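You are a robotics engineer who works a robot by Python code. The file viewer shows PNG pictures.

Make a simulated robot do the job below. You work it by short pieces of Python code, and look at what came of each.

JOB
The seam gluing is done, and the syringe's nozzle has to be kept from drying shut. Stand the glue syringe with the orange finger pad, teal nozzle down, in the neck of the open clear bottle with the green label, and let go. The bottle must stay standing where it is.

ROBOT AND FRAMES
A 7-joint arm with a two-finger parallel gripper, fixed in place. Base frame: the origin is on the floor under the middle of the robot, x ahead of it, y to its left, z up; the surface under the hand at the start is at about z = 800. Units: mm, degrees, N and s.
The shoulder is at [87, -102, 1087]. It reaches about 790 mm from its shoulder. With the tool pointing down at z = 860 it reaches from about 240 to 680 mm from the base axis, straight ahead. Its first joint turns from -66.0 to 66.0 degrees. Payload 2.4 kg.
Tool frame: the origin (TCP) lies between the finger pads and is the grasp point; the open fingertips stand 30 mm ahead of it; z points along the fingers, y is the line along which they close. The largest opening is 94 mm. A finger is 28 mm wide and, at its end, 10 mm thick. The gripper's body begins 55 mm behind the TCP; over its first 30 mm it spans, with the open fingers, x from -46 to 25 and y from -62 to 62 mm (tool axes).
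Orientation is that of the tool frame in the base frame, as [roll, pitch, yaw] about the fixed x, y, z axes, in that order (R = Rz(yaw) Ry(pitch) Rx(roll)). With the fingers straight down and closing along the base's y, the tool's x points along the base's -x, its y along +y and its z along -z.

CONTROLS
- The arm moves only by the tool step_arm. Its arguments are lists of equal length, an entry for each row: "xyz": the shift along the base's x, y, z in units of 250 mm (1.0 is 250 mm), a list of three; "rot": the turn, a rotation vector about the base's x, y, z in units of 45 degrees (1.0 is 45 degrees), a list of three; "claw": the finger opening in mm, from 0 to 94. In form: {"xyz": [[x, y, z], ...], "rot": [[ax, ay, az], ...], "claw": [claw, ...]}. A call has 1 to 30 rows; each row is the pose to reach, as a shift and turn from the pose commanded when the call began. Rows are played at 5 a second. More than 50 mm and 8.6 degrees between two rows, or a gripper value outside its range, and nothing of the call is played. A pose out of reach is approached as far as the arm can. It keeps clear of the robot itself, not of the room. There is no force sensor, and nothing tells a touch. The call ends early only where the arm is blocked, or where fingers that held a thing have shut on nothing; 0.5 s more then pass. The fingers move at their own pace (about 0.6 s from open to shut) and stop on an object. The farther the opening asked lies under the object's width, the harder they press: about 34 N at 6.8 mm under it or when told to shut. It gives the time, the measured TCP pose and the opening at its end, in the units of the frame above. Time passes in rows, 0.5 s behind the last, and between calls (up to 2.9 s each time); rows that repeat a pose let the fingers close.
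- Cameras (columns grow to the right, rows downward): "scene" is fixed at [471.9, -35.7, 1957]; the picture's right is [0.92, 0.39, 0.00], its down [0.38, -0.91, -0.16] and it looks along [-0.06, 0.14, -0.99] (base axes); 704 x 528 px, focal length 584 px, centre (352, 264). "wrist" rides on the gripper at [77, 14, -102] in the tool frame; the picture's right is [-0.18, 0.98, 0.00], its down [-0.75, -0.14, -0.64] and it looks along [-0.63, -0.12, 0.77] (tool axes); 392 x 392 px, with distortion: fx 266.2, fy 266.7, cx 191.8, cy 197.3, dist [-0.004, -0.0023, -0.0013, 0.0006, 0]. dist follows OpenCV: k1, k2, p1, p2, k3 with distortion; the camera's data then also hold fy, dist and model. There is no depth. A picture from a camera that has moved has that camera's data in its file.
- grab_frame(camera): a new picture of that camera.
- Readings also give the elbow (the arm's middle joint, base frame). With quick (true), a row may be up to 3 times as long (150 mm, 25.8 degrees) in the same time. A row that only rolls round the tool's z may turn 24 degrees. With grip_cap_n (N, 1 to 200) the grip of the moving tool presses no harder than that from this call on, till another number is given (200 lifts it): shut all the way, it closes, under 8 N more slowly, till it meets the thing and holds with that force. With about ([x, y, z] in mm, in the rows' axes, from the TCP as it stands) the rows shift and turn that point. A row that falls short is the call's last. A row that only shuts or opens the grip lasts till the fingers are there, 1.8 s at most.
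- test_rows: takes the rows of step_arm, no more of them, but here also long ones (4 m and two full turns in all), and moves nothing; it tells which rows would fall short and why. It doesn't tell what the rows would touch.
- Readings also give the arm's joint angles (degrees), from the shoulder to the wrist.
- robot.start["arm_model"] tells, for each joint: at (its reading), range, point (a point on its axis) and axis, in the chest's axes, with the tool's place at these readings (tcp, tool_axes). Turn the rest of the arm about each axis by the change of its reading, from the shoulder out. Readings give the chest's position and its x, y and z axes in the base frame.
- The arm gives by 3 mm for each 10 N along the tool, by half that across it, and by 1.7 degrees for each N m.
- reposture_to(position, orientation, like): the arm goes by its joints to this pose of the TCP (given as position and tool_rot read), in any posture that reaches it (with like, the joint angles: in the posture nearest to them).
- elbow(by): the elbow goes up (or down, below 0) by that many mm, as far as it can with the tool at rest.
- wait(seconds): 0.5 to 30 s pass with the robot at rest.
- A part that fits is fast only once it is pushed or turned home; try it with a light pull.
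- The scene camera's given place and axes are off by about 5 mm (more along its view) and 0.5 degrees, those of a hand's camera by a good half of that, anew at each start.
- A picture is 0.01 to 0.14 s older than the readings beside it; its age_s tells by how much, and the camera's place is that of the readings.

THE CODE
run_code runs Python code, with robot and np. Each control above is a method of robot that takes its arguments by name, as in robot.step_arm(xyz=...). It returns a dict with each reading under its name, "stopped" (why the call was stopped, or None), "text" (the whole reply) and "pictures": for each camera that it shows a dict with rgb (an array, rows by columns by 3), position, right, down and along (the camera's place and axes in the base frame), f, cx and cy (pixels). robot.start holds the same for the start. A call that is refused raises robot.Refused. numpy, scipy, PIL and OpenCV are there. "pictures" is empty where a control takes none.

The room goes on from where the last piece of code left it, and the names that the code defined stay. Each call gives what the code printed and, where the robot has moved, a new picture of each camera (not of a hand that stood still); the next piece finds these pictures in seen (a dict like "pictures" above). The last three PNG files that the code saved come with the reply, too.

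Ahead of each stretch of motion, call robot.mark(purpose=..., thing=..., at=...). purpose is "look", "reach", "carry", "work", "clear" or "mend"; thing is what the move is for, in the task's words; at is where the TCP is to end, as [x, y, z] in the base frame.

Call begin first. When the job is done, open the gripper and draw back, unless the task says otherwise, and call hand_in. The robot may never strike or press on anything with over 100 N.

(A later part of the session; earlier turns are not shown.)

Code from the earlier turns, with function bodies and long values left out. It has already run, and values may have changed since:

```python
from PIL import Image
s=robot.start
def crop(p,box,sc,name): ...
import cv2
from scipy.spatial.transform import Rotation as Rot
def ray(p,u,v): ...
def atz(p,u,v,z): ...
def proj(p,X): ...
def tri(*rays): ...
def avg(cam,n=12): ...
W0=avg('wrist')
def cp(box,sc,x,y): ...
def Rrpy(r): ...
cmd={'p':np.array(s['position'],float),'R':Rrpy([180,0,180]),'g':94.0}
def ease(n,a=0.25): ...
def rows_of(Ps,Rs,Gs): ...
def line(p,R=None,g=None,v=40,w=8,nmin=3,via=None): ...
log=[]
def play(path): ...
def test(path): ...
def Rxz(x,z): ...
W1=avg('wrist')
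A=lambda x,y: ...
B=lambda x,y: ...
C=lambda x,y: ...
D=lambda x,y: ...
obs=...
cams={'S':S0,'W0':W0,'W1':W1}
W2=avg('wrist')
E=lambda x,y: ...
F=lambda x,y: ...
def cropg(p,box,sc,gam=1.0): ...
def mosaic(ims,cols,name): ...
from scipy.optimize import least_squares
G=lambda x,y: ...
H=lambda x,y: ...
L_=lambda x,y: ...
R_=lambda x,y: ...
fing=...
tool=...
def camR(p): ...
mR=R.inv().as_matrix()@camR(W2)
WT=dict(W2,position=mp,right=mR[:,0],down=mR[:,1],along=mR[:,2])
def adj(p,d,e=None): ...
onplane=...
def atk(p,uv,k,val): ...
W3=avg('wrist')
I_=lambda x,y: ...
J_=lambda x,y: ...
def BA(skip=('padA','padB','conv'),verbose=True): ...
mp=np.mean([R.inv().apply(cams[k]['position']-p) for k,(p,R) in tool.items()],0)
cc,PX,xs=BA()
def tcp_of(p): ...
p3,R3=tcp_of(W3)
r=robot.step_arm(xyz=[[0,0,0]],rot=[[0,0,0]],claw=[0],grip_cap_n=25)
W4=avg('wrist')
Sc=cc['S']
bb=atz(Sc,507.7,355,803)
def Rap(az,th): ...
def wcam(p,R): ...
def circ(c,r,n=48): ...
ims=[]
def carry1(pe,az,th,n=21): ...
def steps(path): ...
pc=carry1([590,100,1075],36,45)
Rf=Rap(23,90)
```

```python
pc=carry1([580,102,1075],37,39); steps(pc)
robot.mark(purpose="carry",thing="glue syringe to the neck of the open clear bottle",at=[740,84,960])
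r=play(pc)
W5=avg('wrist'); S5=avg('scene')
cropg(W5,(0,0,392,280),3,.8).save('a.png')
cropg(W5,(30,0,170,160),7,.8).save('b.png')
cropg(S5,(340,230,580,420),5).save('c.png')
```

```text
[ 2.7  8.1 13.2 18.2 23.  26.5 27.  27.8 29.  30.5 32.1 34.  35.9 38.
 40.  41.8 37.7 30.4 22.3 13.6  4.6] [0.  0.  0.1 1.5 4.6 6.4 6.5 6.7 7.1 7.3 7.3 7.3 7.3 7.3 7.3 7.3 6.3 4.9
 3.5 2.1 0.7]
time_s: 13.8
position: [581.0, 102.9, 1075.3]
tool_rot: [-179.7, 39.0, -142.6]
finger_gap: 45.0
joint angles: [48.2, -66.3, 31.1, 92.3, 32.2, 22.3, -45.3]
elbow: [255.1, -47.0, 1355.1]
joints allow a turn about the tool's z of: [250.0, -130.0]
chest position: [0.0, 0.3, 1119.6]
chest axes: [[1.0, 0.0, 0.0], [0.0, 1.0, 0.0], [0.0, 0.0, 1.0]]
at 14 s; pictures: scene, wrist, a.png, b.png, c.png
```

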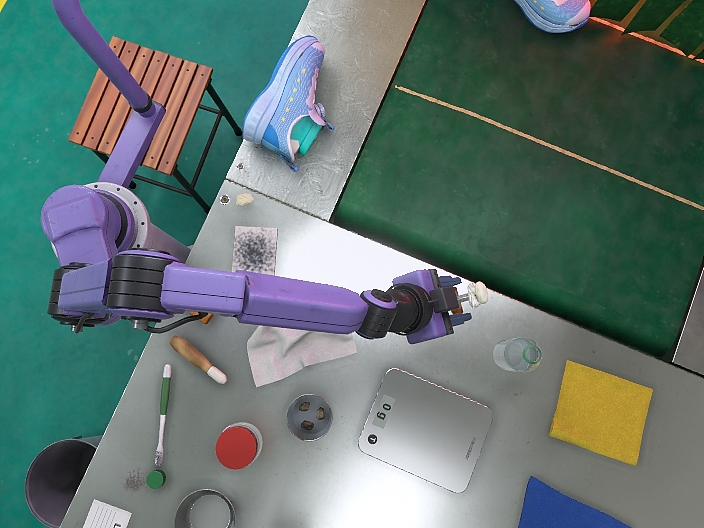

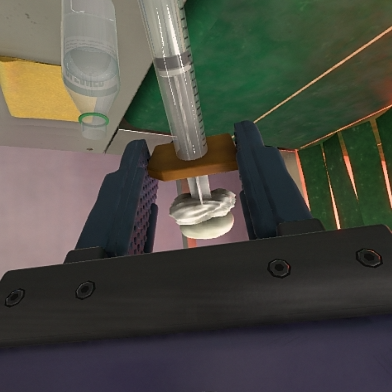

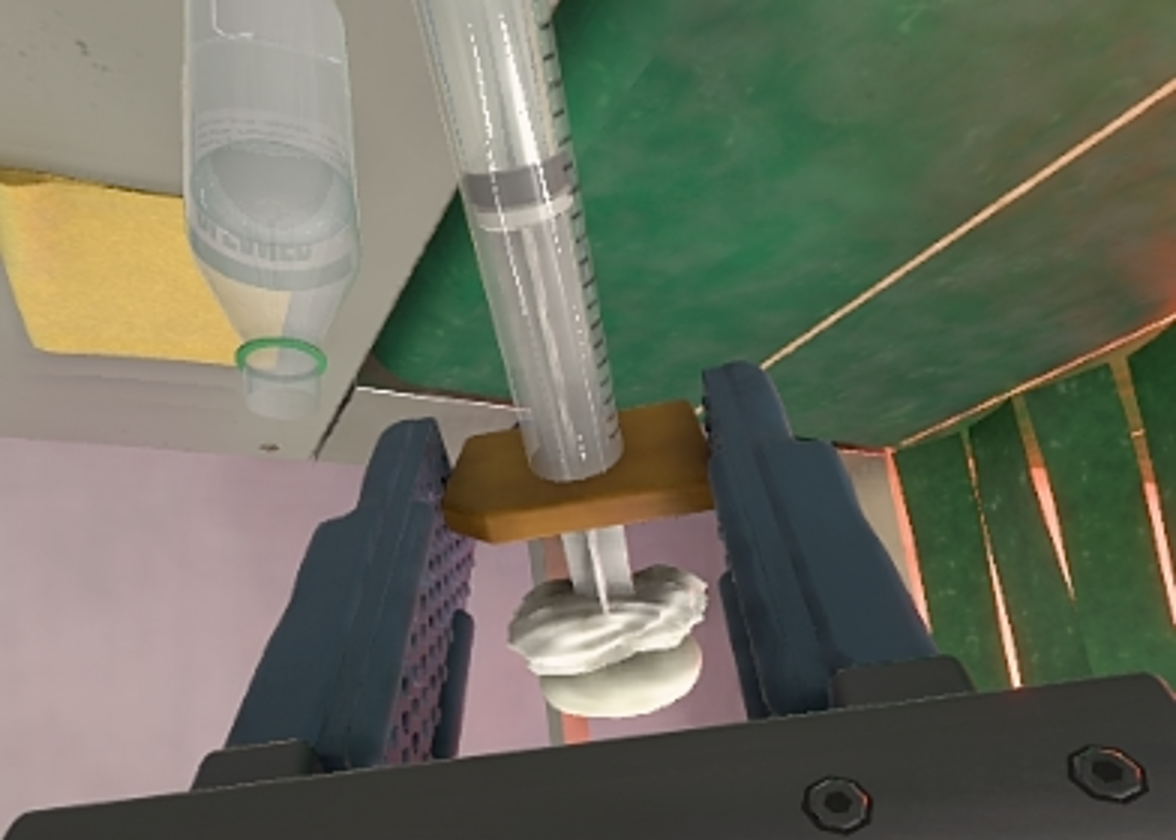

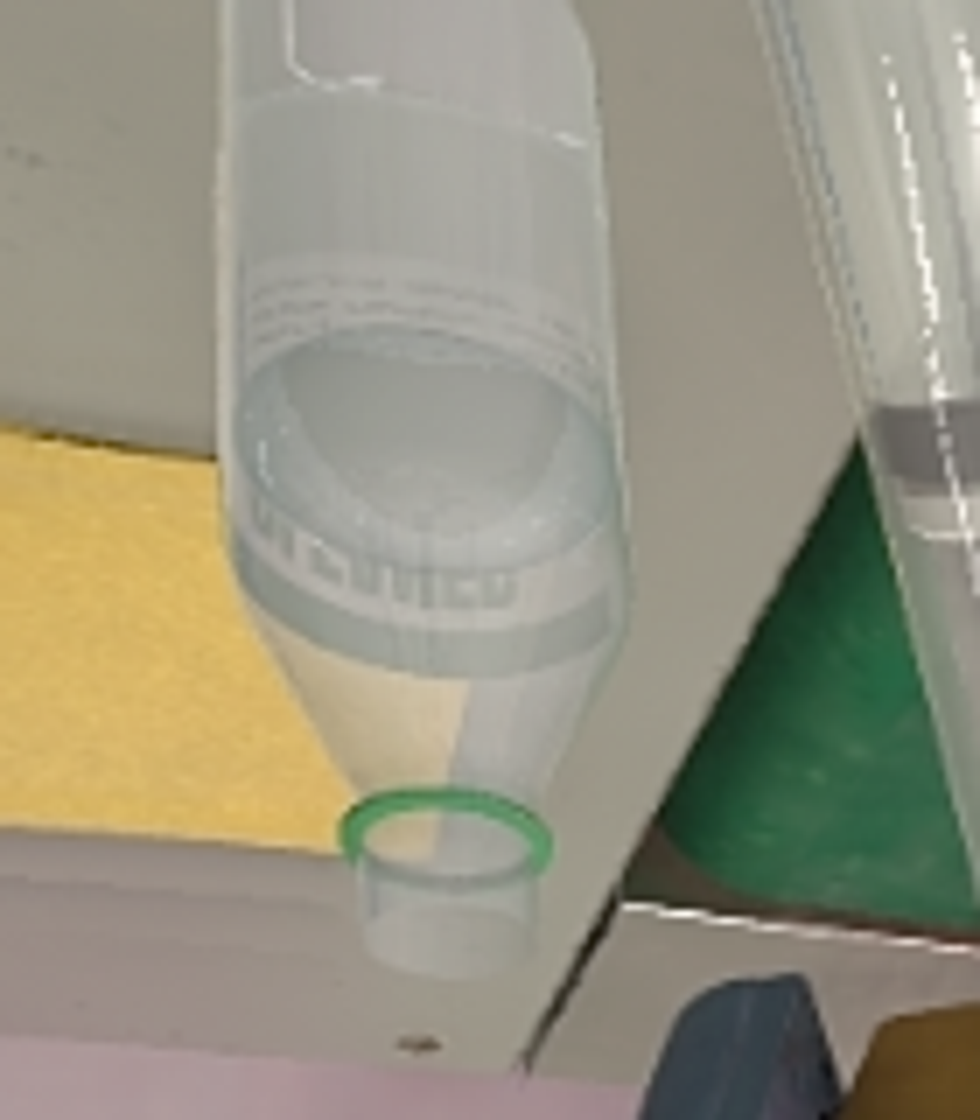

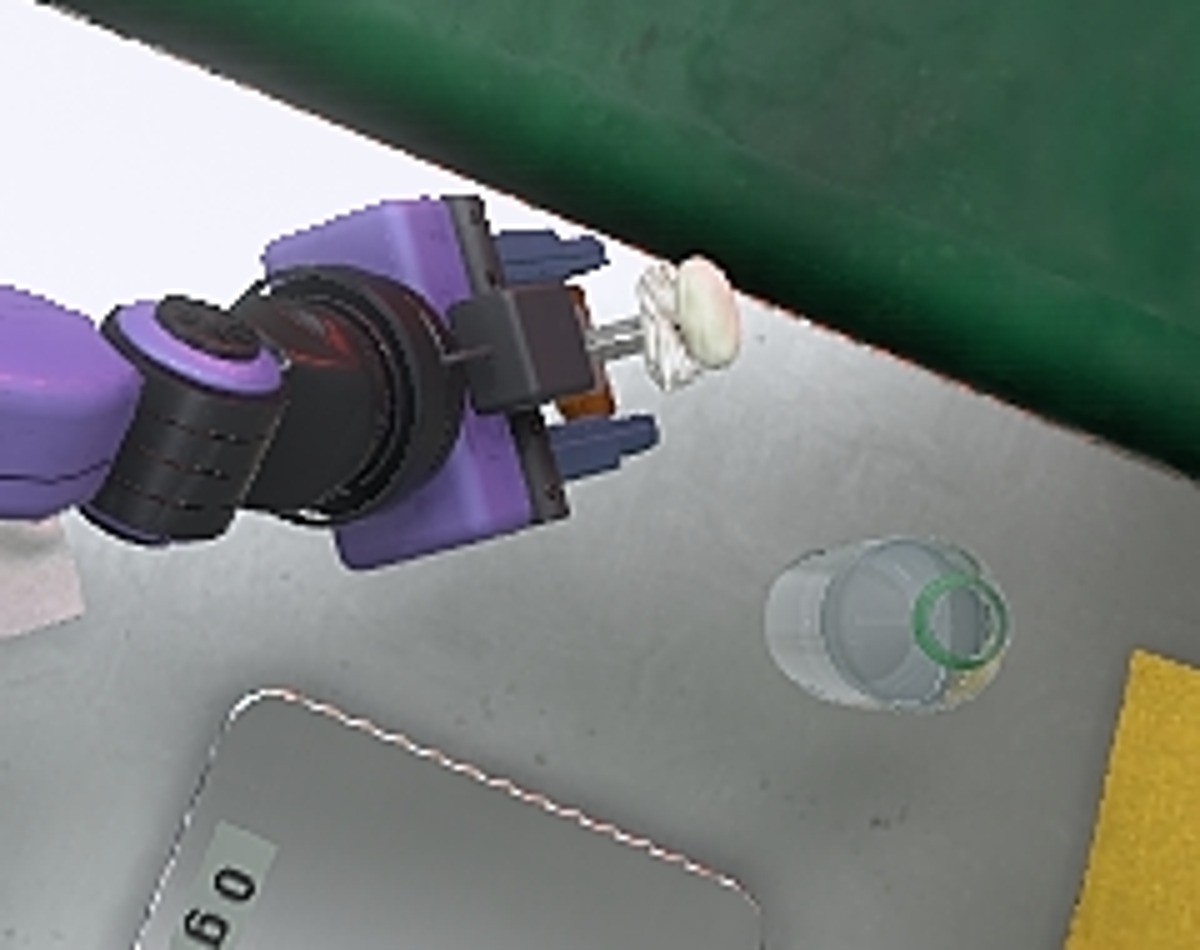

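```python
def cropc(p,box,sc,lo=1,hi=99):
    a=p['rgb'][box[1]:box[3],box[0]:box[2]].astype(float); l,h=np.percentile(a,[lo,hi]); a=np.clip((a-l)/(h-l),0,1)*255
    im=Image.fromarray(a.astype(np.uint8)); return im.resize((im.width*sc,im.height*sc),Image.BICUBIC)
W5=avg('wrist',24); cams['W5']=W5
cropc(W5,(70,102,120,148),20,4,90).save('a.png')
cropc(S5,(510,332,554,376),20).save('b.png')
mosaic([cropg(S5,(540,340,704,480),5),cropg(W5,(0,30,164,170),5)],2,'c.png')
```

```text
at 14 s; pictures: a.png, b.png, c.png
```

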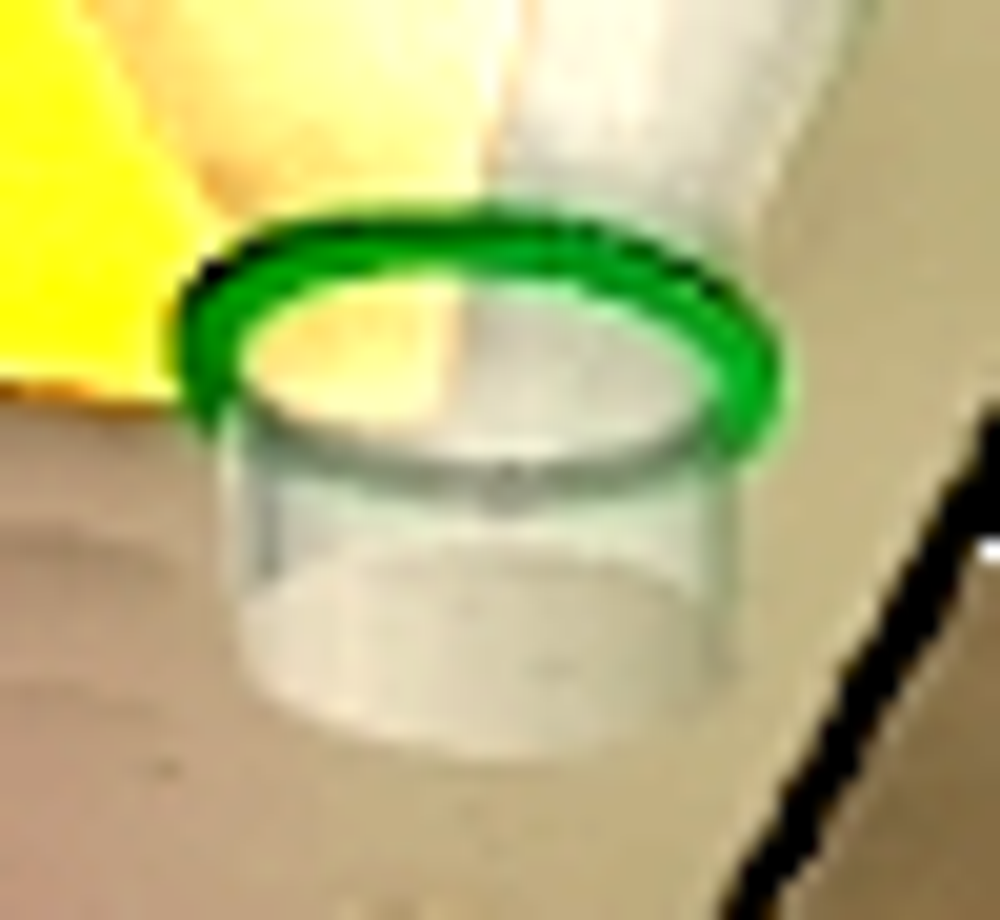

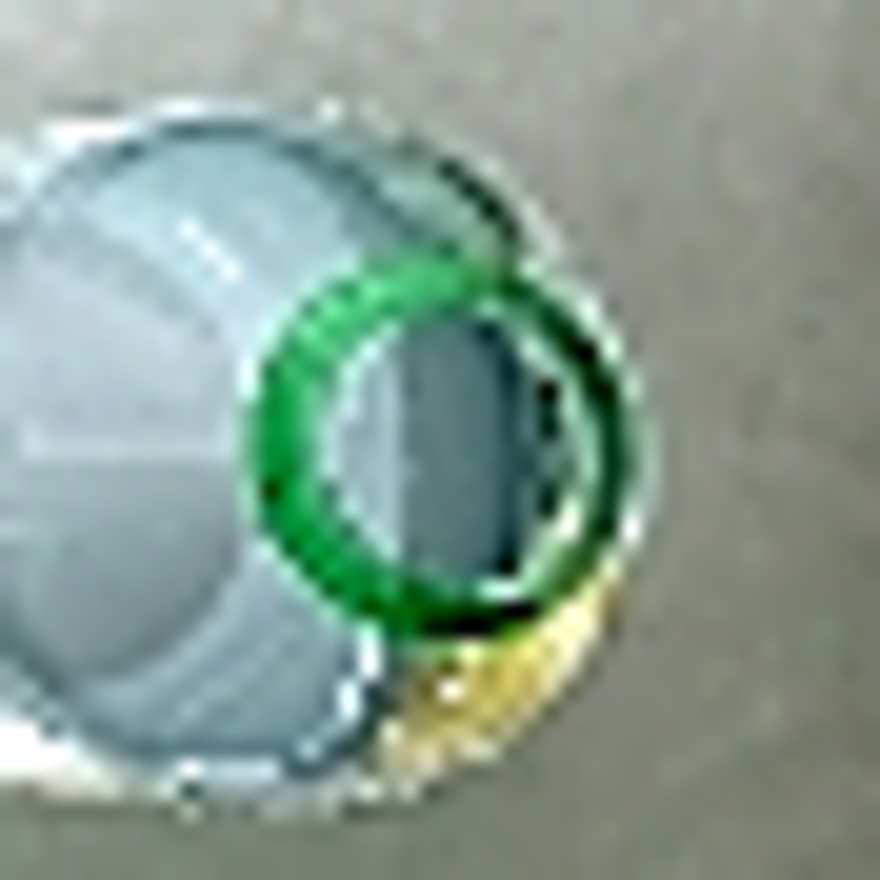

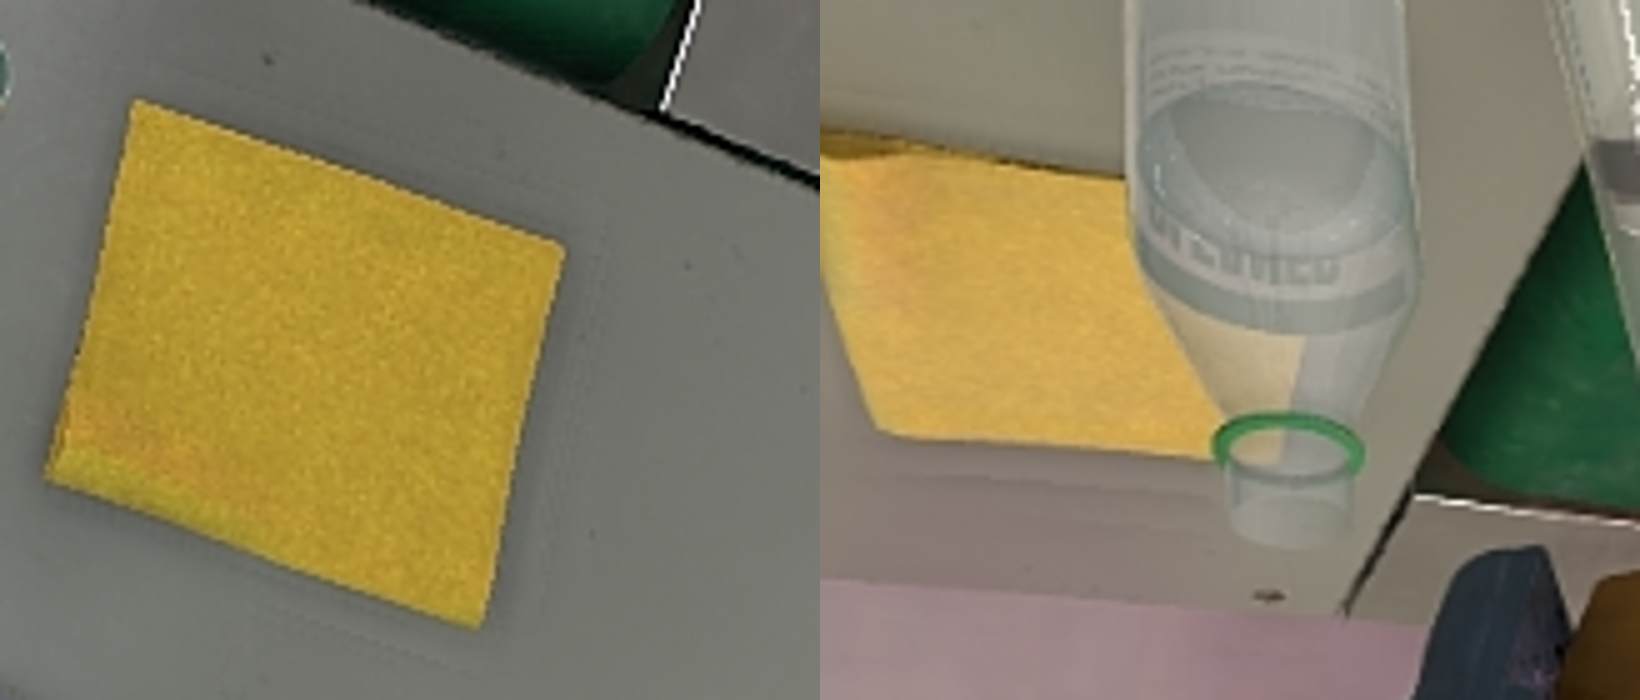

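```python
K_=lambda x,y:cp((70,102),20,x,y); M_=lambda x,y:cp((510,332),20,x,y)
obs['gring']={'W5':K_(478,360),'S':M_(442,447)}
obs['rail']={'W5':cp((0,30),5,1414-820,495),'S':cp((540,340),5,663,108)}
obs['speck3']={'W5':cp((30,0),7,22,155),'S':cp((340,230),5,882,822)}; obs.pop('speck3')
obs['speck4']={'W5':D(82,48),'S':cp((340,230),5,882,822)}
print('speck4',atz(adj(W5,xs[6:12]),*obs['speck4']['W5'],803),atz(Sc,*obs['speck4']['S'],803))
onplane['speck4']=(0,.5)
cc,PX,xs=BA(verbose=False); Sc=cc['S']
for k in ('gring','rail','speck4'): print(k,PX[k],{c:np.round(proj(cc[c],PX[k])[0]-uv,2).tolist() for c,uv in obs[k].items()})
g=PX['gring']; o,d=ray(cc['W5'],*K_(487,652)); t=((g-o)[:2]@d[:2])/(d[:2]@d[:2]); mouth=o+t*d; print('mouth',mouth)
def over(p,box,sc,curves,pts=(),gam=1.0):
    im=np.array(cropg(p,box,sc,gam))
    for c in curves: cv2.polylines(im,[((proj(p,c)+.5-box[:2])*sc).round().astype(np.int32)],False,(255,0,0),1)
    for q in pts: cv2.drawMarker(im,tuple(int(a) for a in ((proj(p,q)[0]+.5-box[:2])*sc).round()),(255,0,255),cv2.MARKER_CROSS,14,1)
    return Image.fromarray(im)
cv=[circ(g,16.5),circ([g[0],g[1],mouth[2]],13.5),circ([g[0],g[1],803],31),circ([g[0],g[1],910],31)]
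over(cc['W5'],(40,0,150,150),7,cv).save('a.png')
p5,R5=tcp_of(W5)
over(dict(Sc,rgb=S5['rgb']),(430,265,555,385),8,cv,[p5+R5.apply(q) for q in([-14,23,30],[-14,-23,30],[-45,0,20],[-25,0,20])]).save('b.png')
print('slip',np.abs(W5['rgb'][192:236,180:228].astype(float)-W4['rgb'][192:236,180:228]).mean(),cv2.phaseCorrelate(W5['rgb'][195:225,180:226,1].astype(np.float32),W4['rgb'][195:225,180:226,1].astype(np.float32)))
for k in ['tip','nz0','ring','p_lowR','p_lowL','p_upL','p_upR','rod']: print(k,R3.inv().apply(PX[k]-p3))
```

```text
speck4 [795.5  27.  803. ] [797.4  27.3 803. ]
cost 20.065014571181127 scene [1.84, -2.03, 12.42, -0.04, 0.33, -0.2] wrist [-0.78, -0.9, 4.94, 0.12, 0.3, 0.02] z0,fw,fz,fo [803.   14.1  29.9   1.1] [2.  0.2 0.9 0.4]
gring [754.9  92.4 951.7] {'W5': [-0.12, -0.01], 'S': [0.05, -0.19]}
rail [1053.6  203.8  801.9] {'W5': [0.15, 0.0], 'S': [-0.02, 0.13]}
speck4 [795.7  27.5 803. ] {'W5': [0.01, 0.05], 'S': [-0.08, 0.02]}
mouth [754.9  92.4 968.9]
slip 38.55823863636363 ((0.05204246758220421, 0.07799877615000383), 0.9167041960689757)
tip [107.6   0.9  18.9]
nz0 [80.5  1.  16.6]
ring [50.   1.2 19.5]
p_lowR [ 6.4 21.7 35. ]
p_lowL [  6.3 -19.3  34.8]
p_upL [  6.5 -21.6  12.6]
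p_upR [ 7.9 23.   5.4]
rod [-24.6   1.3  15.2]
at 14 s; pictures: a.png, b.png
```

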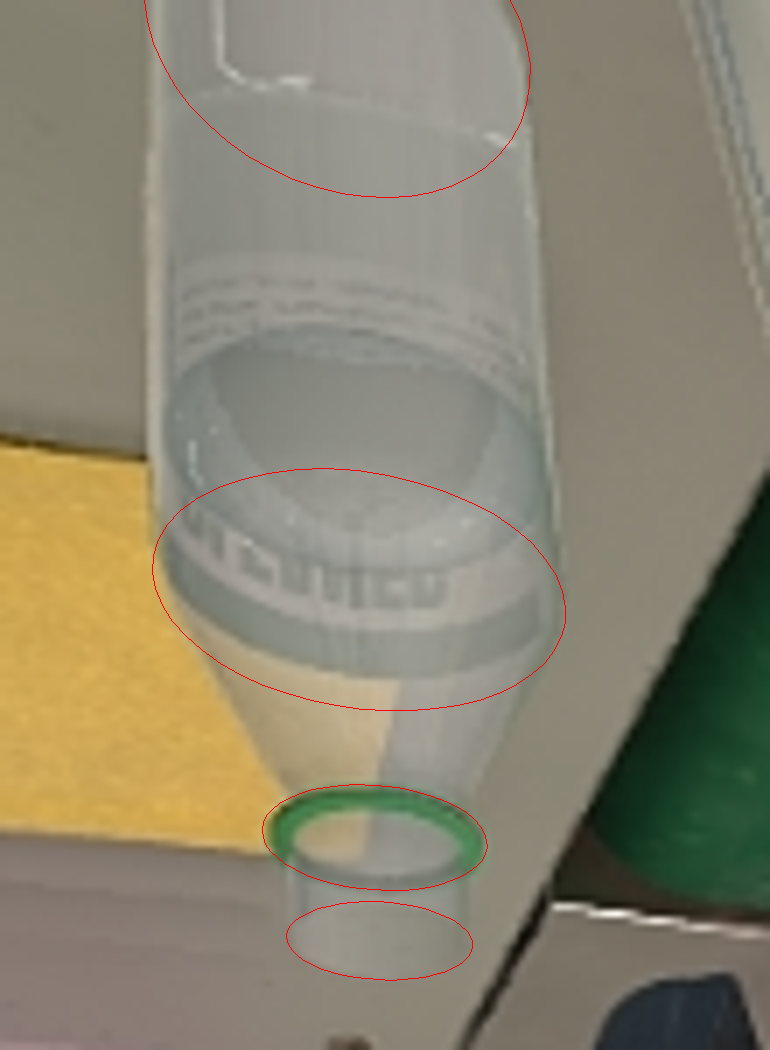

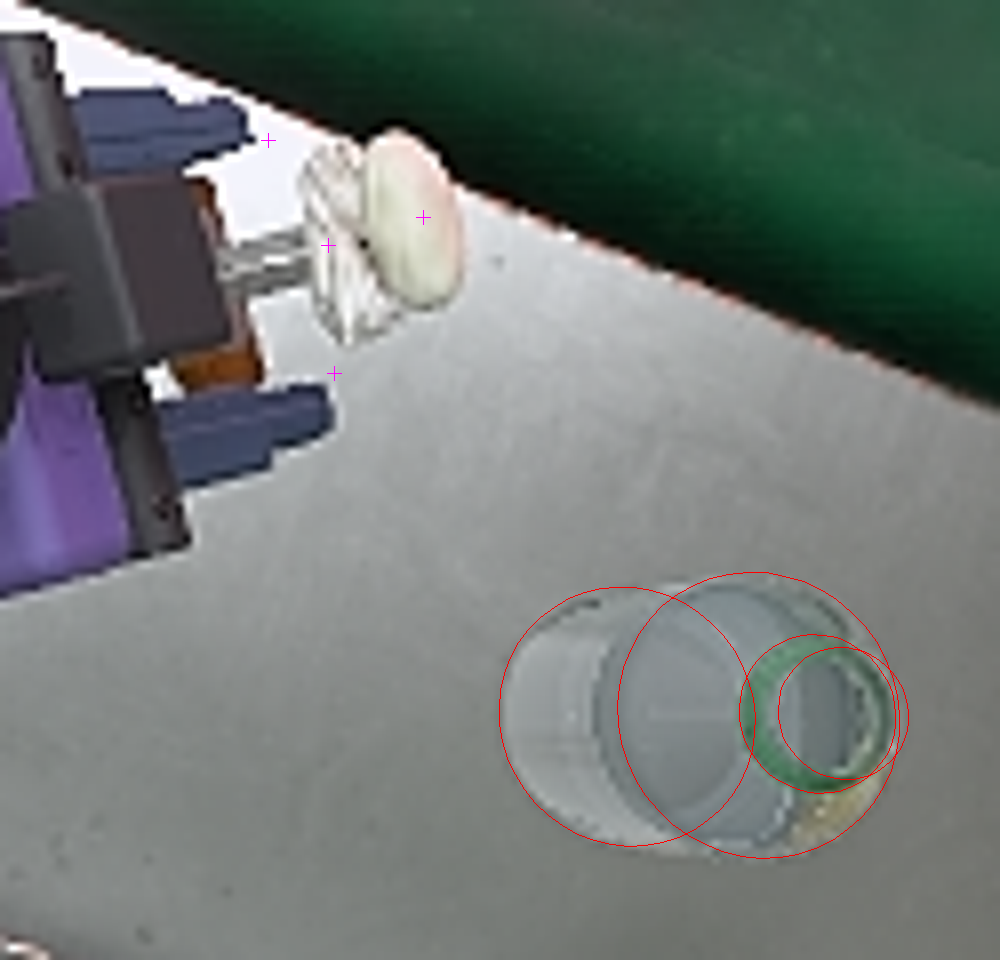

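```python
from scipy.ndimage import map_coordinates
def edge(p,a,b,sign,n=40,half=3,ch=None):
    im=p['rgb'].astype(float).mean(2) if ch is None else p['rgb'][:,:,ch].astype(float); pts=[]
    for k in np.linspace(0,1,n):
        c=np.array(a)*(1-k)+np.array(b)*k; v=round(c[1]); us=np.arange(round(c[0])-half,round(c[0])+half+1)
        gr=np.diff(im[v,us])*sign; i=gr.argmax(); lo,hi=max(i-1,0),min(i+2,len(gr)); w=np.clip(gr[lo:hi],0,None)
        if w.sum()>4: pts.append([(w*(us[lo:hi]+.5)).sum()/w.sum(),v])
    pts=np.array(pts)
    for it in range(3):
        co=np.polyfit(pts[:,1],pts[:,0],1); e=pts[:,0]-np.polyval(co,pts[:,1]); pts=pts[np.abs(e)<max(2*e.std(),.3)]
    print(len(pts),round(e.std(),2),np.round(np.polyval(co,[0,145]),2).tolist()); return co
def axis_from(cl,cr):
    wt=adj(WT,xs[6:12]); N=[]
    for co in (cl,cr):
        n=np.cross(ray(wt,np.polyval(co,5),5)[1],ray(wt,np.polyval(co,140),140)[1]); N.append(n/np.linalg.norm(n))
    a=np.cross(*N); a/=np.linalg.norm(a); a*=np.sign(a[0]); half=np.arccos(N[0]@N[1])/2
    m=np.cross(a,N[0]+N[1]); m/=np.linalg.norm(m); m*=np.sign(m[2])
    print('dir',np.round(a,4).tolist(),'half',np.degrees(half))
    for r_ in (7.25,7.5,7.75,8):
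        q=wt['position']+m*r_/np.sin(half); print(r_,[q+a*(x-q[0])/a[0] for x in (7,108)])
    return a
cl=edge(W5,(151.5,55),(175,148),1,60,ch=2); cr=edge(W5,(184.5,15),(207,143),-1,90,ch=2)
a=axis_from(cl,cr)
cl=edge(W5,(137.5,2),(175,148),1,100,half=2,ch=2); a=axis_from(cl,cr)
im=np.array(cropg(W5,(125,0,245,180),6))
for co in(cl,cr): cv2.line(im,(int((np.polyval(co,0)+.5-125)*6),3),(int((np.polyval(co,150)+.5-125)*6),903),(255,0,0),1)
mosaic([Image.fromarray(im),cropg(W5,(125,0,245,180),6)],2,'a.png')
```

```text
56 0.11 [136.57, 173.64]
72 0.56 [182.42, 206.01]
dir [0.9992, 0.0031, -0.0399] half 3.872314401335083
7.25 [array([ 7. ,  1.3, 11.6]), array([108. ,   1.6,   7.6])]
7.5 [array([ 7. ,  0.9, 15.3]), array([108. ,   1.2,  11.3])]
7.75 [array([ 7. ,  0.5, 19. ]), array([108. ,   0.8,  15. ])]
8 [array([ 7. ,  0.2, 22.7]), array([108. ,   0.5,  18.7])]
83 0.16 [136.64, 173.62]
dir [0.9994, 0.003, -0.0357] half 3.8653989094925847
7.25 [array([ 7. ,  1.3, 11.5]), array([108. ,   1.6,   7.9])]
7.5 [array([ 7. ,  0.9, 15.2]), array([108. ,   1.2,  11.6])]
7.75 [array([ 7. ,  0.5, 18.9]), array([108. ,   0.8,  15.3])]
8 [array([ 7. ,  0.2, 22.6]), array([108. ,   0.5,  19. ])]
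at 14 s; pictures: a.png
```

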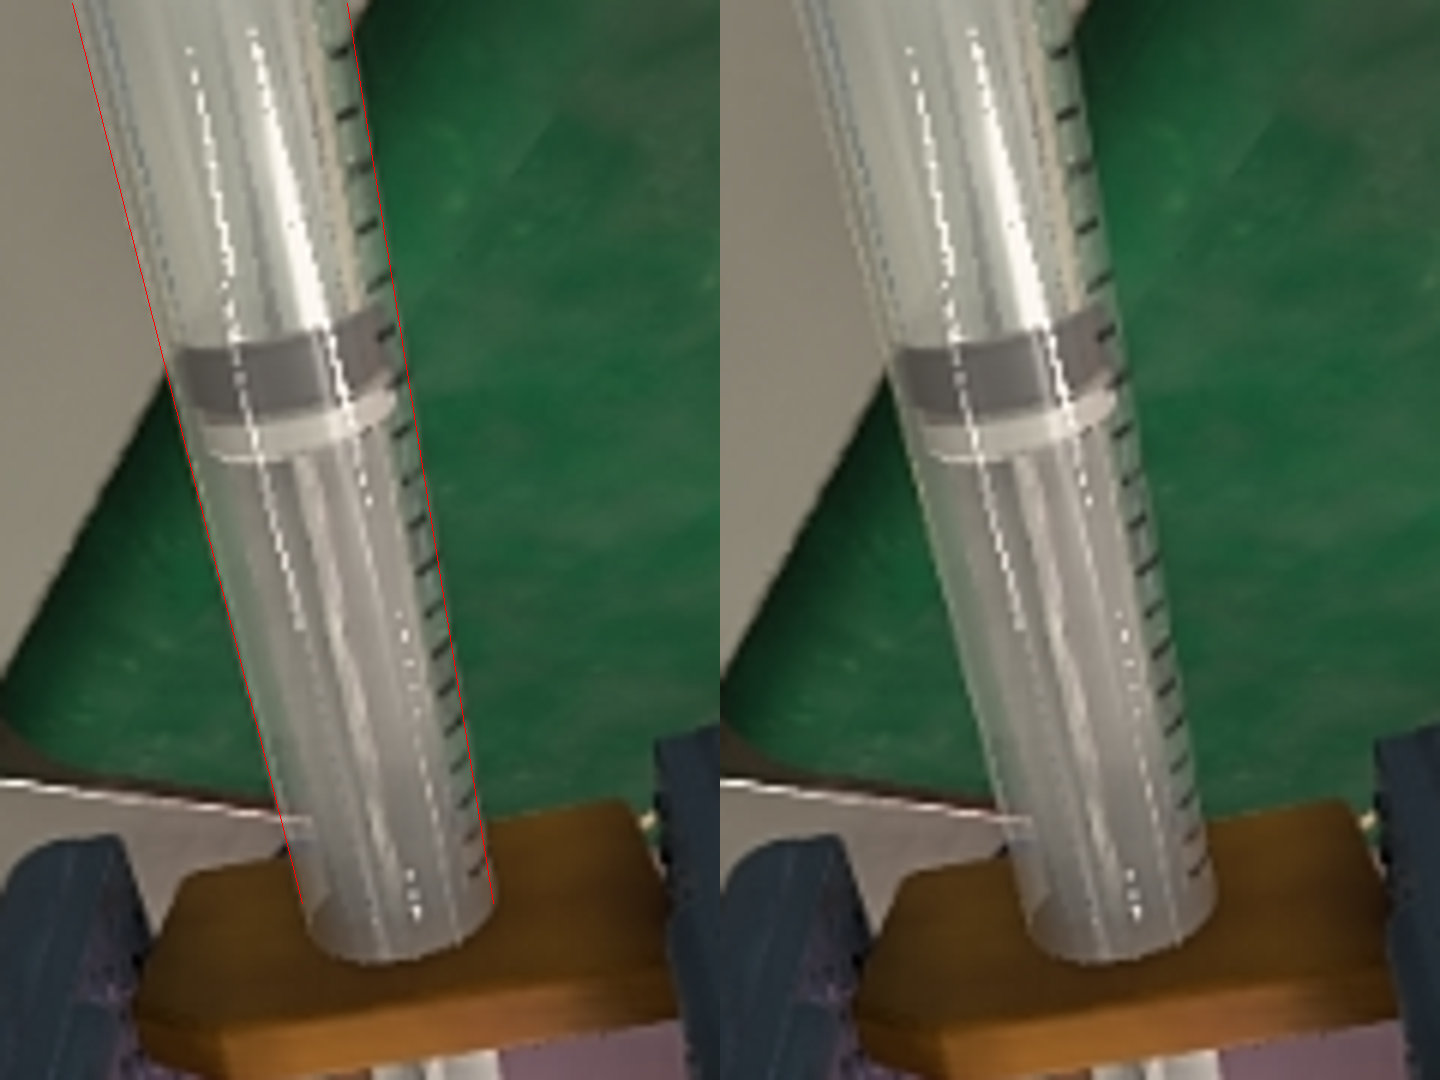

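```python
am=s['arm_model']; ch=np.array(s['chest position'])
def fk(q):
    T=np.eye(4)
    for qi,q0,pt,ax in zip(q,am['at'],am['point'],am['axis']):
        Rm=Rot.from_rotvec(np.array(ax)/np.linalg.norm(ax)*(qi-q0),degrees=True).as_matrix(); M=np.eye(4); M[:3,:3]=Rm; M[:3,3]=pt-Rm@pt; T=T@M
    return T[:3,:3]@am['tcp']+T[:3,3]+ch,Rot.from_matrix(T[:3,:3]@np.array(am['tool_axes']).T)
def ik(p,R,q):
    def f(x):
        a,b=fk(np.r_[q[0],x]); return np.r_[a-p,(b*R.inv()).as_rotvec(degrees=True)*3]
    return np.r_[q[0],least_squares(f,q[1:]).x]
tipT=np.array([107.6,0.4,17.6]); padT=np.array([7,0.2,20.2])
for az in (24,35):
    Rf=Rap(az,91.5); ph=mouth+[0,0,16]-Rf.apply(tipT)
    pth=line(ph,Rf,v=24,w=6.5,via=[670,92,1104]); q=np.array(log[-1]['joint angles']); print(az,ph)
    for p_,R_x in zip(pth[0]+[ph-[0,0,60],ph-[0,0,117]],pth[1]+[Rf,Rf]):
        q=ik(p_,R_x,q); print(q,p_+R_x.apply(tipT))
    test((pth[0]+[ph-[0,0,60],ph-[0,0,120]],pth[1]+[Rf,Rf],pth[2]+[0,0]))
```

```text
24 [ 736.4   83.7 1092. ]
[ 48.2 -65.9  31.1  92.6  34.8  21.4 -47.8] [526.2  59.2 993.5]
[ 48.2 -65.3  31.7  92.5  41.6  19.  -54.4] [539.3  61.  993. ]
[ 48.2 -64.4  32.9  92.3  57.6  15.7 -70.1] [561.2  64.  992.1]
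[ 48.2 -63.4  34.7  91.8  85.   13.9 -96.8] [587.6  67.8 990.9]
[  48.2  -62.6   37.    90.9  113.    15.6 -124.2] [614.   71.7 989.8]
[  48.2  -62.    39.7   89.6  132.5   19.9 -142.8] [640.3  75.6 988.7]
[  48.2  -61.4   43.    87.7  144.5   25.5 -153.8] [666.4  79.6 987.7]
[  48.2  -61.    46.7   85.1  152.3   31.4 -160.4] [692.2  83.4 986.7]
[  48.2  -60.8   51.    81.6  157.7   37.3 -164.5] [717.7  87.2 985.9]
[  48.2  -60.7   55.    77.9  161.2   42.  -166.8] [738.5  90.1 985.3]
[  48.2  -60.6   57.5   75.2  163.1   44.6 -167.8] [750.8  91.8 985. ]
[  48.2  -60.6   58.4   74.3  163.6   45.4 -168. ] [754.9  92.4 984.9]
[  48.2  -60.6   66.9   71.2  165.    50.6 -170. ] [754.9  92.4 924.9]
[  48.2  -60.6   76.2   65.2  165.6   53.8 -171.1] [754.9  92.4 867.9]
14 rows every row is in reach
35 [ 738.4   80.3 1092. ]
[ 48.2 -65.8  31.2  92.5  35.7  21.5 -48.8] [527.1  59.2 993.4]
[ 48.2 -64.7  32.   92.2  45.5  19.5 -58.8] [542.9  61.  992.8]
[ 48.2 -63.2  33.7  91.4  65.6  17.8 -79.2] [569.   64.3 991.7]
[  48.2  -61.6   36.2   90.2   89.7   18.7 -103.3] [597.9  68.2 990.5]
[  48.2  -60.1   39.2   88.5  108.7   22.4 -122.2] [626.8  72.3 989.3]
[  48.2  -58.9   42.8   86.1  121.5   27.6 -134.7] [655.4  76.6 988.1]
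[  48.2  -57.8   46.9   82.9  130.    33.4 -142.6] [683.6  81.1 987.1]
[  48.2  -57.    51.7   78.6  135.7   39.3 -147.6] [711.3  85.4 986.1]
[  48.2  -56.3   56.6   73.6  139.6   44.4 -150.3] [735.6  89.3 985.4]
[  48.2  -56.    59.8   70.   141.5   47.2 -151.4] [750.1  91.6 985. ]
[  48.2  -55.9   61.    68.6  142.    48.1 -151.7] [754.9  92.4 984.9]
[  48.2  -55.9   69.4   65.3  144.6   52.2 -155.7] [754.9  92.4 924.9]
[  48.2  -55.9   78.7   58.9  145.8   54.6 -157.8] [754.9  92.4 867.9]
13 rows every row is in reach
at 14 s; pictures: scene, wrist
```

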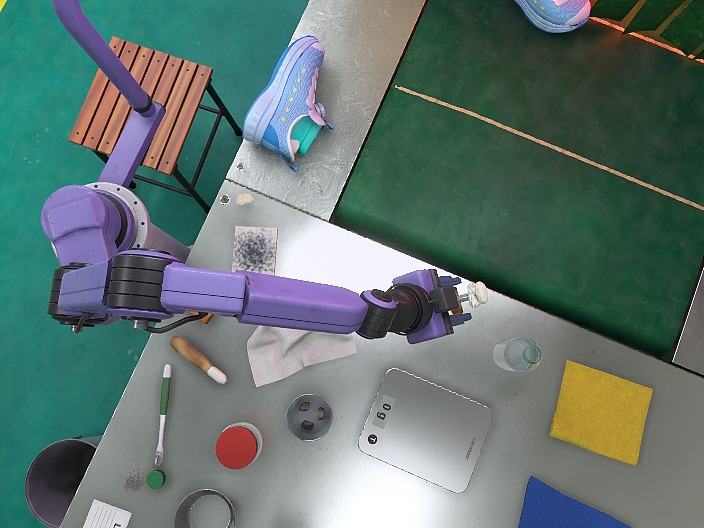

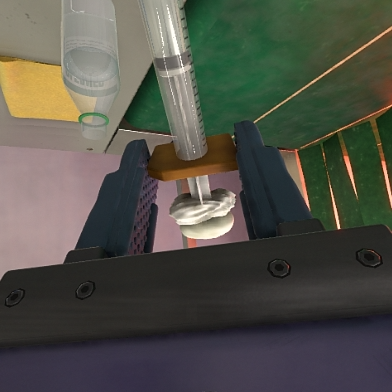

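```python
Rf=Rap(34,91.5); ph=mouth+[0,0,18]-Rf.apply(tipT)
pth=line(ph,Rf,v=18,w=5,via=[665,92,1108]); steps(pth)
robot.mark(purpose="carry",thing="glue syringe to the neck of the open clear bottle",at=(mouth-Rf.apply(padT)).round(1).tolist())
r=play(pth)
W6=avg('wrist'); S6=avg('scene',24)
p6,R6=tcp_of(W6); print(ph,p6,p6+R6.apply(tipT))
box=(485,315,585,395)
cropg(S6,box,12).save('a.png')
over(dict(Sc,rgb=S6['rgb']),box,12,cv[:2],[p6+R6.apply(q) for q in([-14,23,30],[-14,-23,30],[-45,0,21],tipT)]).save('b.png')
```

```text
[ 2.2  6.5 10.6 14.4 15.2 14.9 14.6 14.3 14.  13.8 13.7 12.5  9.   5.4
  1.8] [0.6 1.9 3.1 4.3 4.7 4.7 4.7 4.7 4.7 4.7 4.7 4.3 3.1 1.9 0.6]
time_s: 17.1
position: [737.7, 80.8, 1094.8]
tool_rot: [-1.5, 88.4, 32.2]
finger_gap: 45.0
joint angles: [52.0, -60.9, 61.8, 66.2, 144.0, 45.7, -152.5]
elbow: [346.9, -64.1, 1233.8]
joints allow a turn about the tool's z of: [320.0, -20.0]
chest position: [0.0, 0.3, 1119.6]
chest axes: [[1.0, 0.0, 0.0], [0.0, 1.0, 0.0], [0.0, 0.0, 1.0]]
[ 738.2   80.6 1094. ] [ 739.2   84.5 1095.5] [755.7  96.3 988.4]
at 17 s; pictures: scene, wrist, a.png, b.png
```

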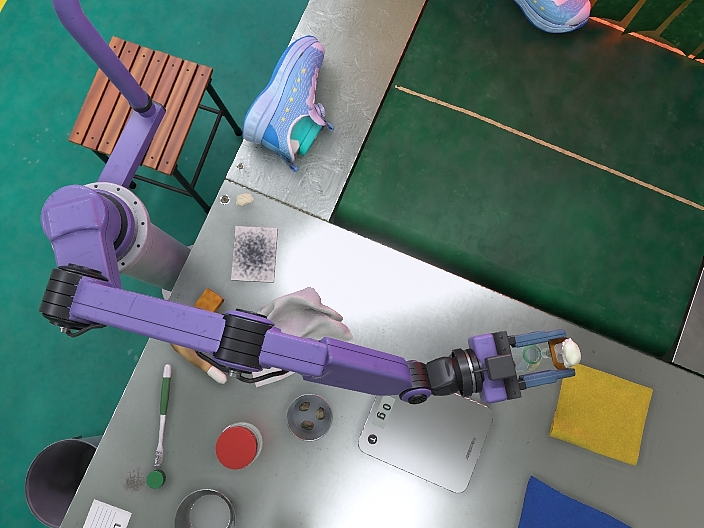

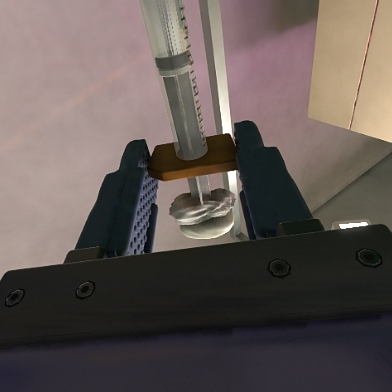

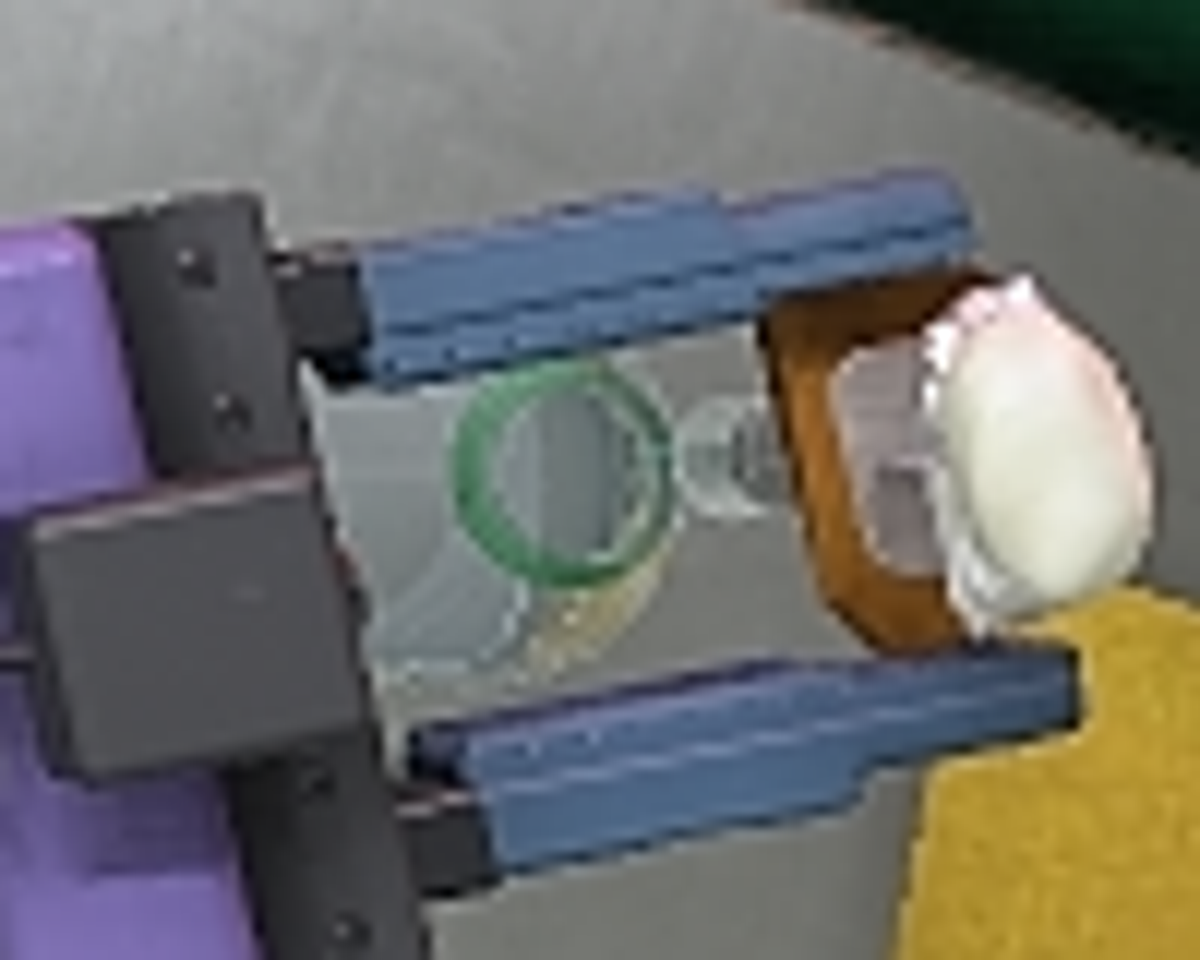

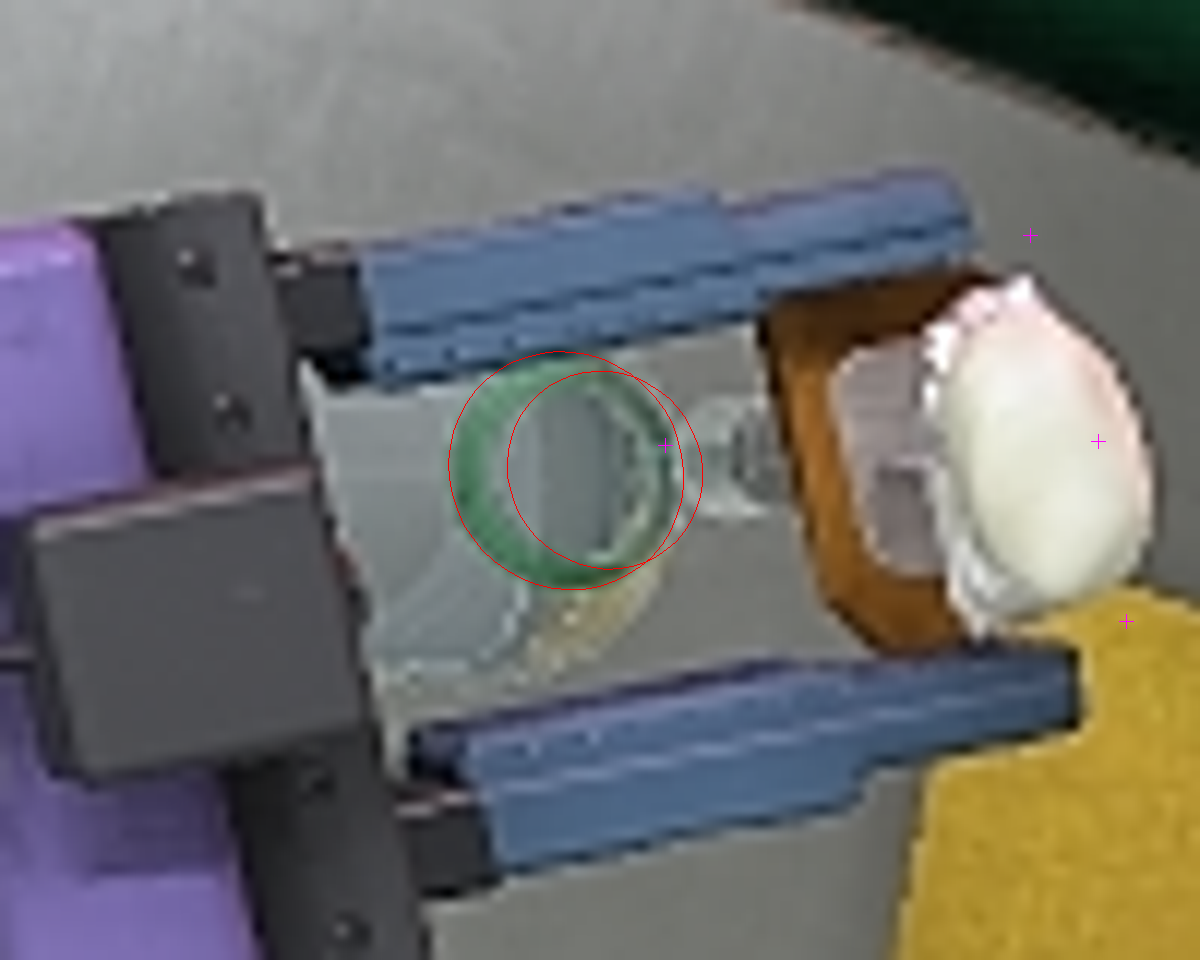

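```python
cmds={'W0':s['position'],'W1':[198,106,955],'W2':[165,162,905],'W3':[164.3,165.8,835],'W5':[580,102,1075],'W6':ph}
reads={'W0':s,'W1':log[0],'W2':log[1],'W3':log[2],'W5':log[4],'W6':log[5]}
raw={'W0':W0,'W1':W1,'W2':W2,'W3':W3,'W5':W5,'W6':W6}
for k in cmds:
    c=np.array(cmds[k]); pf,Rfk=fk(reads[k]['joint angles']); pc_,Rc=tcp_of(raw[k]); Rr=Rrpy(reads[k]['tool_rot'])
    print(k,'read',reads[k]['position']-c,'cam',pc_-c,'fk',pf-c,np.round((Rc*Rr.inv()).as_rotvec(degrees=True),2).tolist())
box=(515,335,565,375)
a6=S6['rgb'].astype(float); a5=S5['rgb'].astype(float)
k_=a6[400:440,500:540].mean((0,1))/a5[400:440,500:540].mean((0,1))
df=np.clip(128+3*(a6-a5*k_),0,255).astype(np.uint8)
mosaic([cropc(S6,box,16,5,95),cropg({'rgb':df},box,16)],2,'a.png')
```

```text
W0 read [0. 0. 0.] cam [1.4 0.8 0.4] fk [0.4 0.8 0.2] [0.17, -0.01, -0.05]
W1 read [-0.9  0.7 -1.5] cam [ 0.4  0.3 -0.5] fk [-0.1  1.3 -0.7] [-0.01, 0.01, -0.05]
W2 read [-0.7  0.1  0.7] cam [0.4 0.9 0.1] fk [ 0.   1.6 -0.1] [-0.0, -0.0, -0.0]
W3 read [-0.2  1.9  1.2] cam [0.3 0.5 0.7] fk [0.1 1.3 0.3] [-0.05, 0.08, -0.22]
W5 read [1.  0.9 0.3] cam [-0.2  1.2  0.3] fk [0.7 1.2 0.5] [0.1, 0.1, -0.07]
W6 read [-0.5  0.2  0.8] cam [0.9 3.9 1.4] fk [0.1 1.3 0.5] [0.02, 0.23, 0.14]
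at 17 s; pictures: a.png
```

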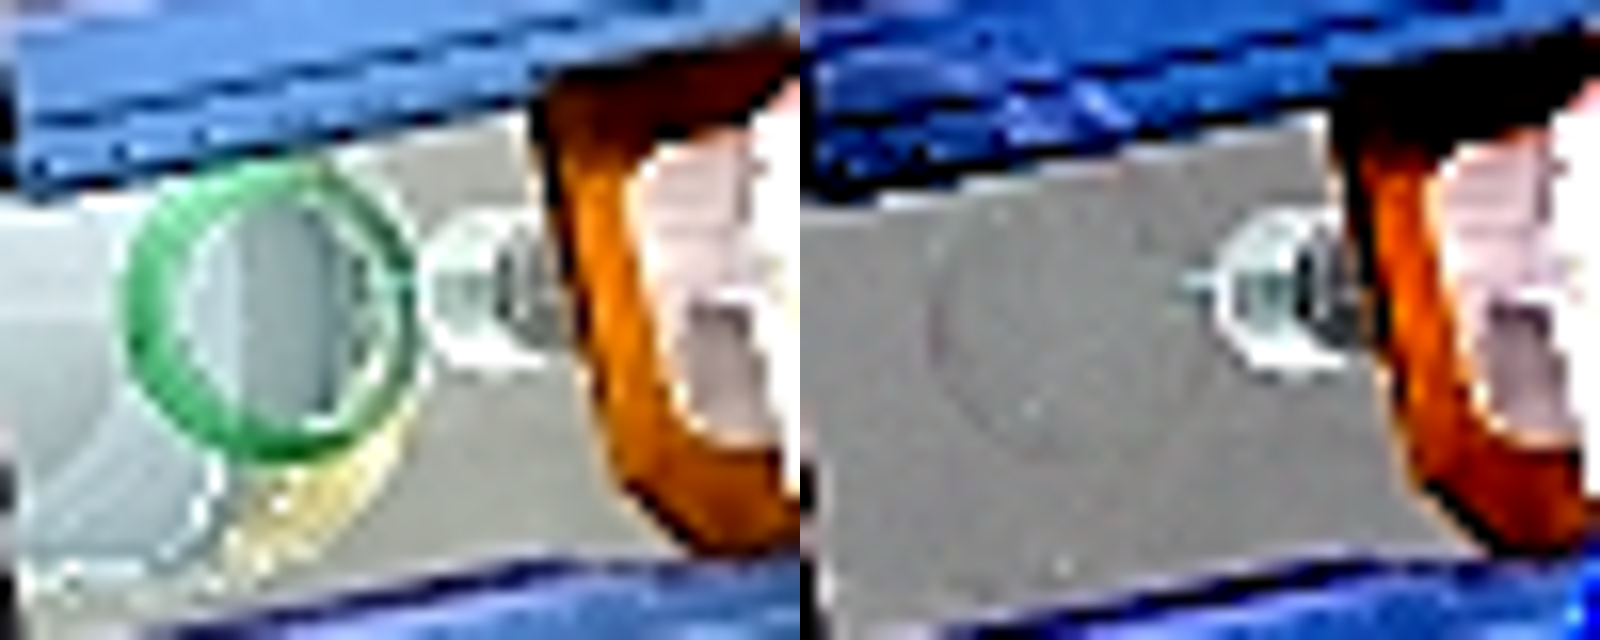

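```python
N_=lambda x,y:cp((515,335),16,x,y); O_=lambda x,y:cp((485,315),12,x,y)
p6=ph+[0,0.5,0.4]
for nme,uv,xt in [('tip',N_(390,284),107.6),('barrel end',N_(495,290),75),('piston',N_(562,292),50),('flange',O_(922,455),-1),('head',O_(1047,458),-43),('fL',O_(974,247),-14),('fR',O_(1074,648),-14)]:
    q=atz(Sc,*uv,p6[2]-xt+0.5); print(nme,q,'off',(q-mouth)[:2],'tool',Rf.inv().apply(q-p6))
print('ring',atz(Sc,*N_(270,311),g[2])-g)
```

```text
tip [754.8  94.7 987.3] off [-0.1  2.3] tool [107.6   2.   18.5]
barrel end [ 754.9   93.9 1019.9] off [-0.   1.5] tool [75.   1.3 19. ]
piston [ 753.2   92.8 1044.9] off [-1.7  0.5] tool [50.   1.3 17.7]
flange [ 752.7   92.8 1095.9] off [-2.2  0.5] tool [-1.   1.6 18.6]
head [ 752.1   91.9 1137.9] off [-2.8 -0.4] tool [-43.    1.2  18.7]
fL [ 745.8  116.4 1108.9] off [-9.1 24. ] tool [-13.8  25.   26.4]
fR [ 772.5   76.7 1108.9] off [ 17.6 -15.6] tool [-13.8 -22.8  26.4]
ring [-0.3 -0.6  0. ]
at 17 s; pictures: none, as the robot has not moved
```

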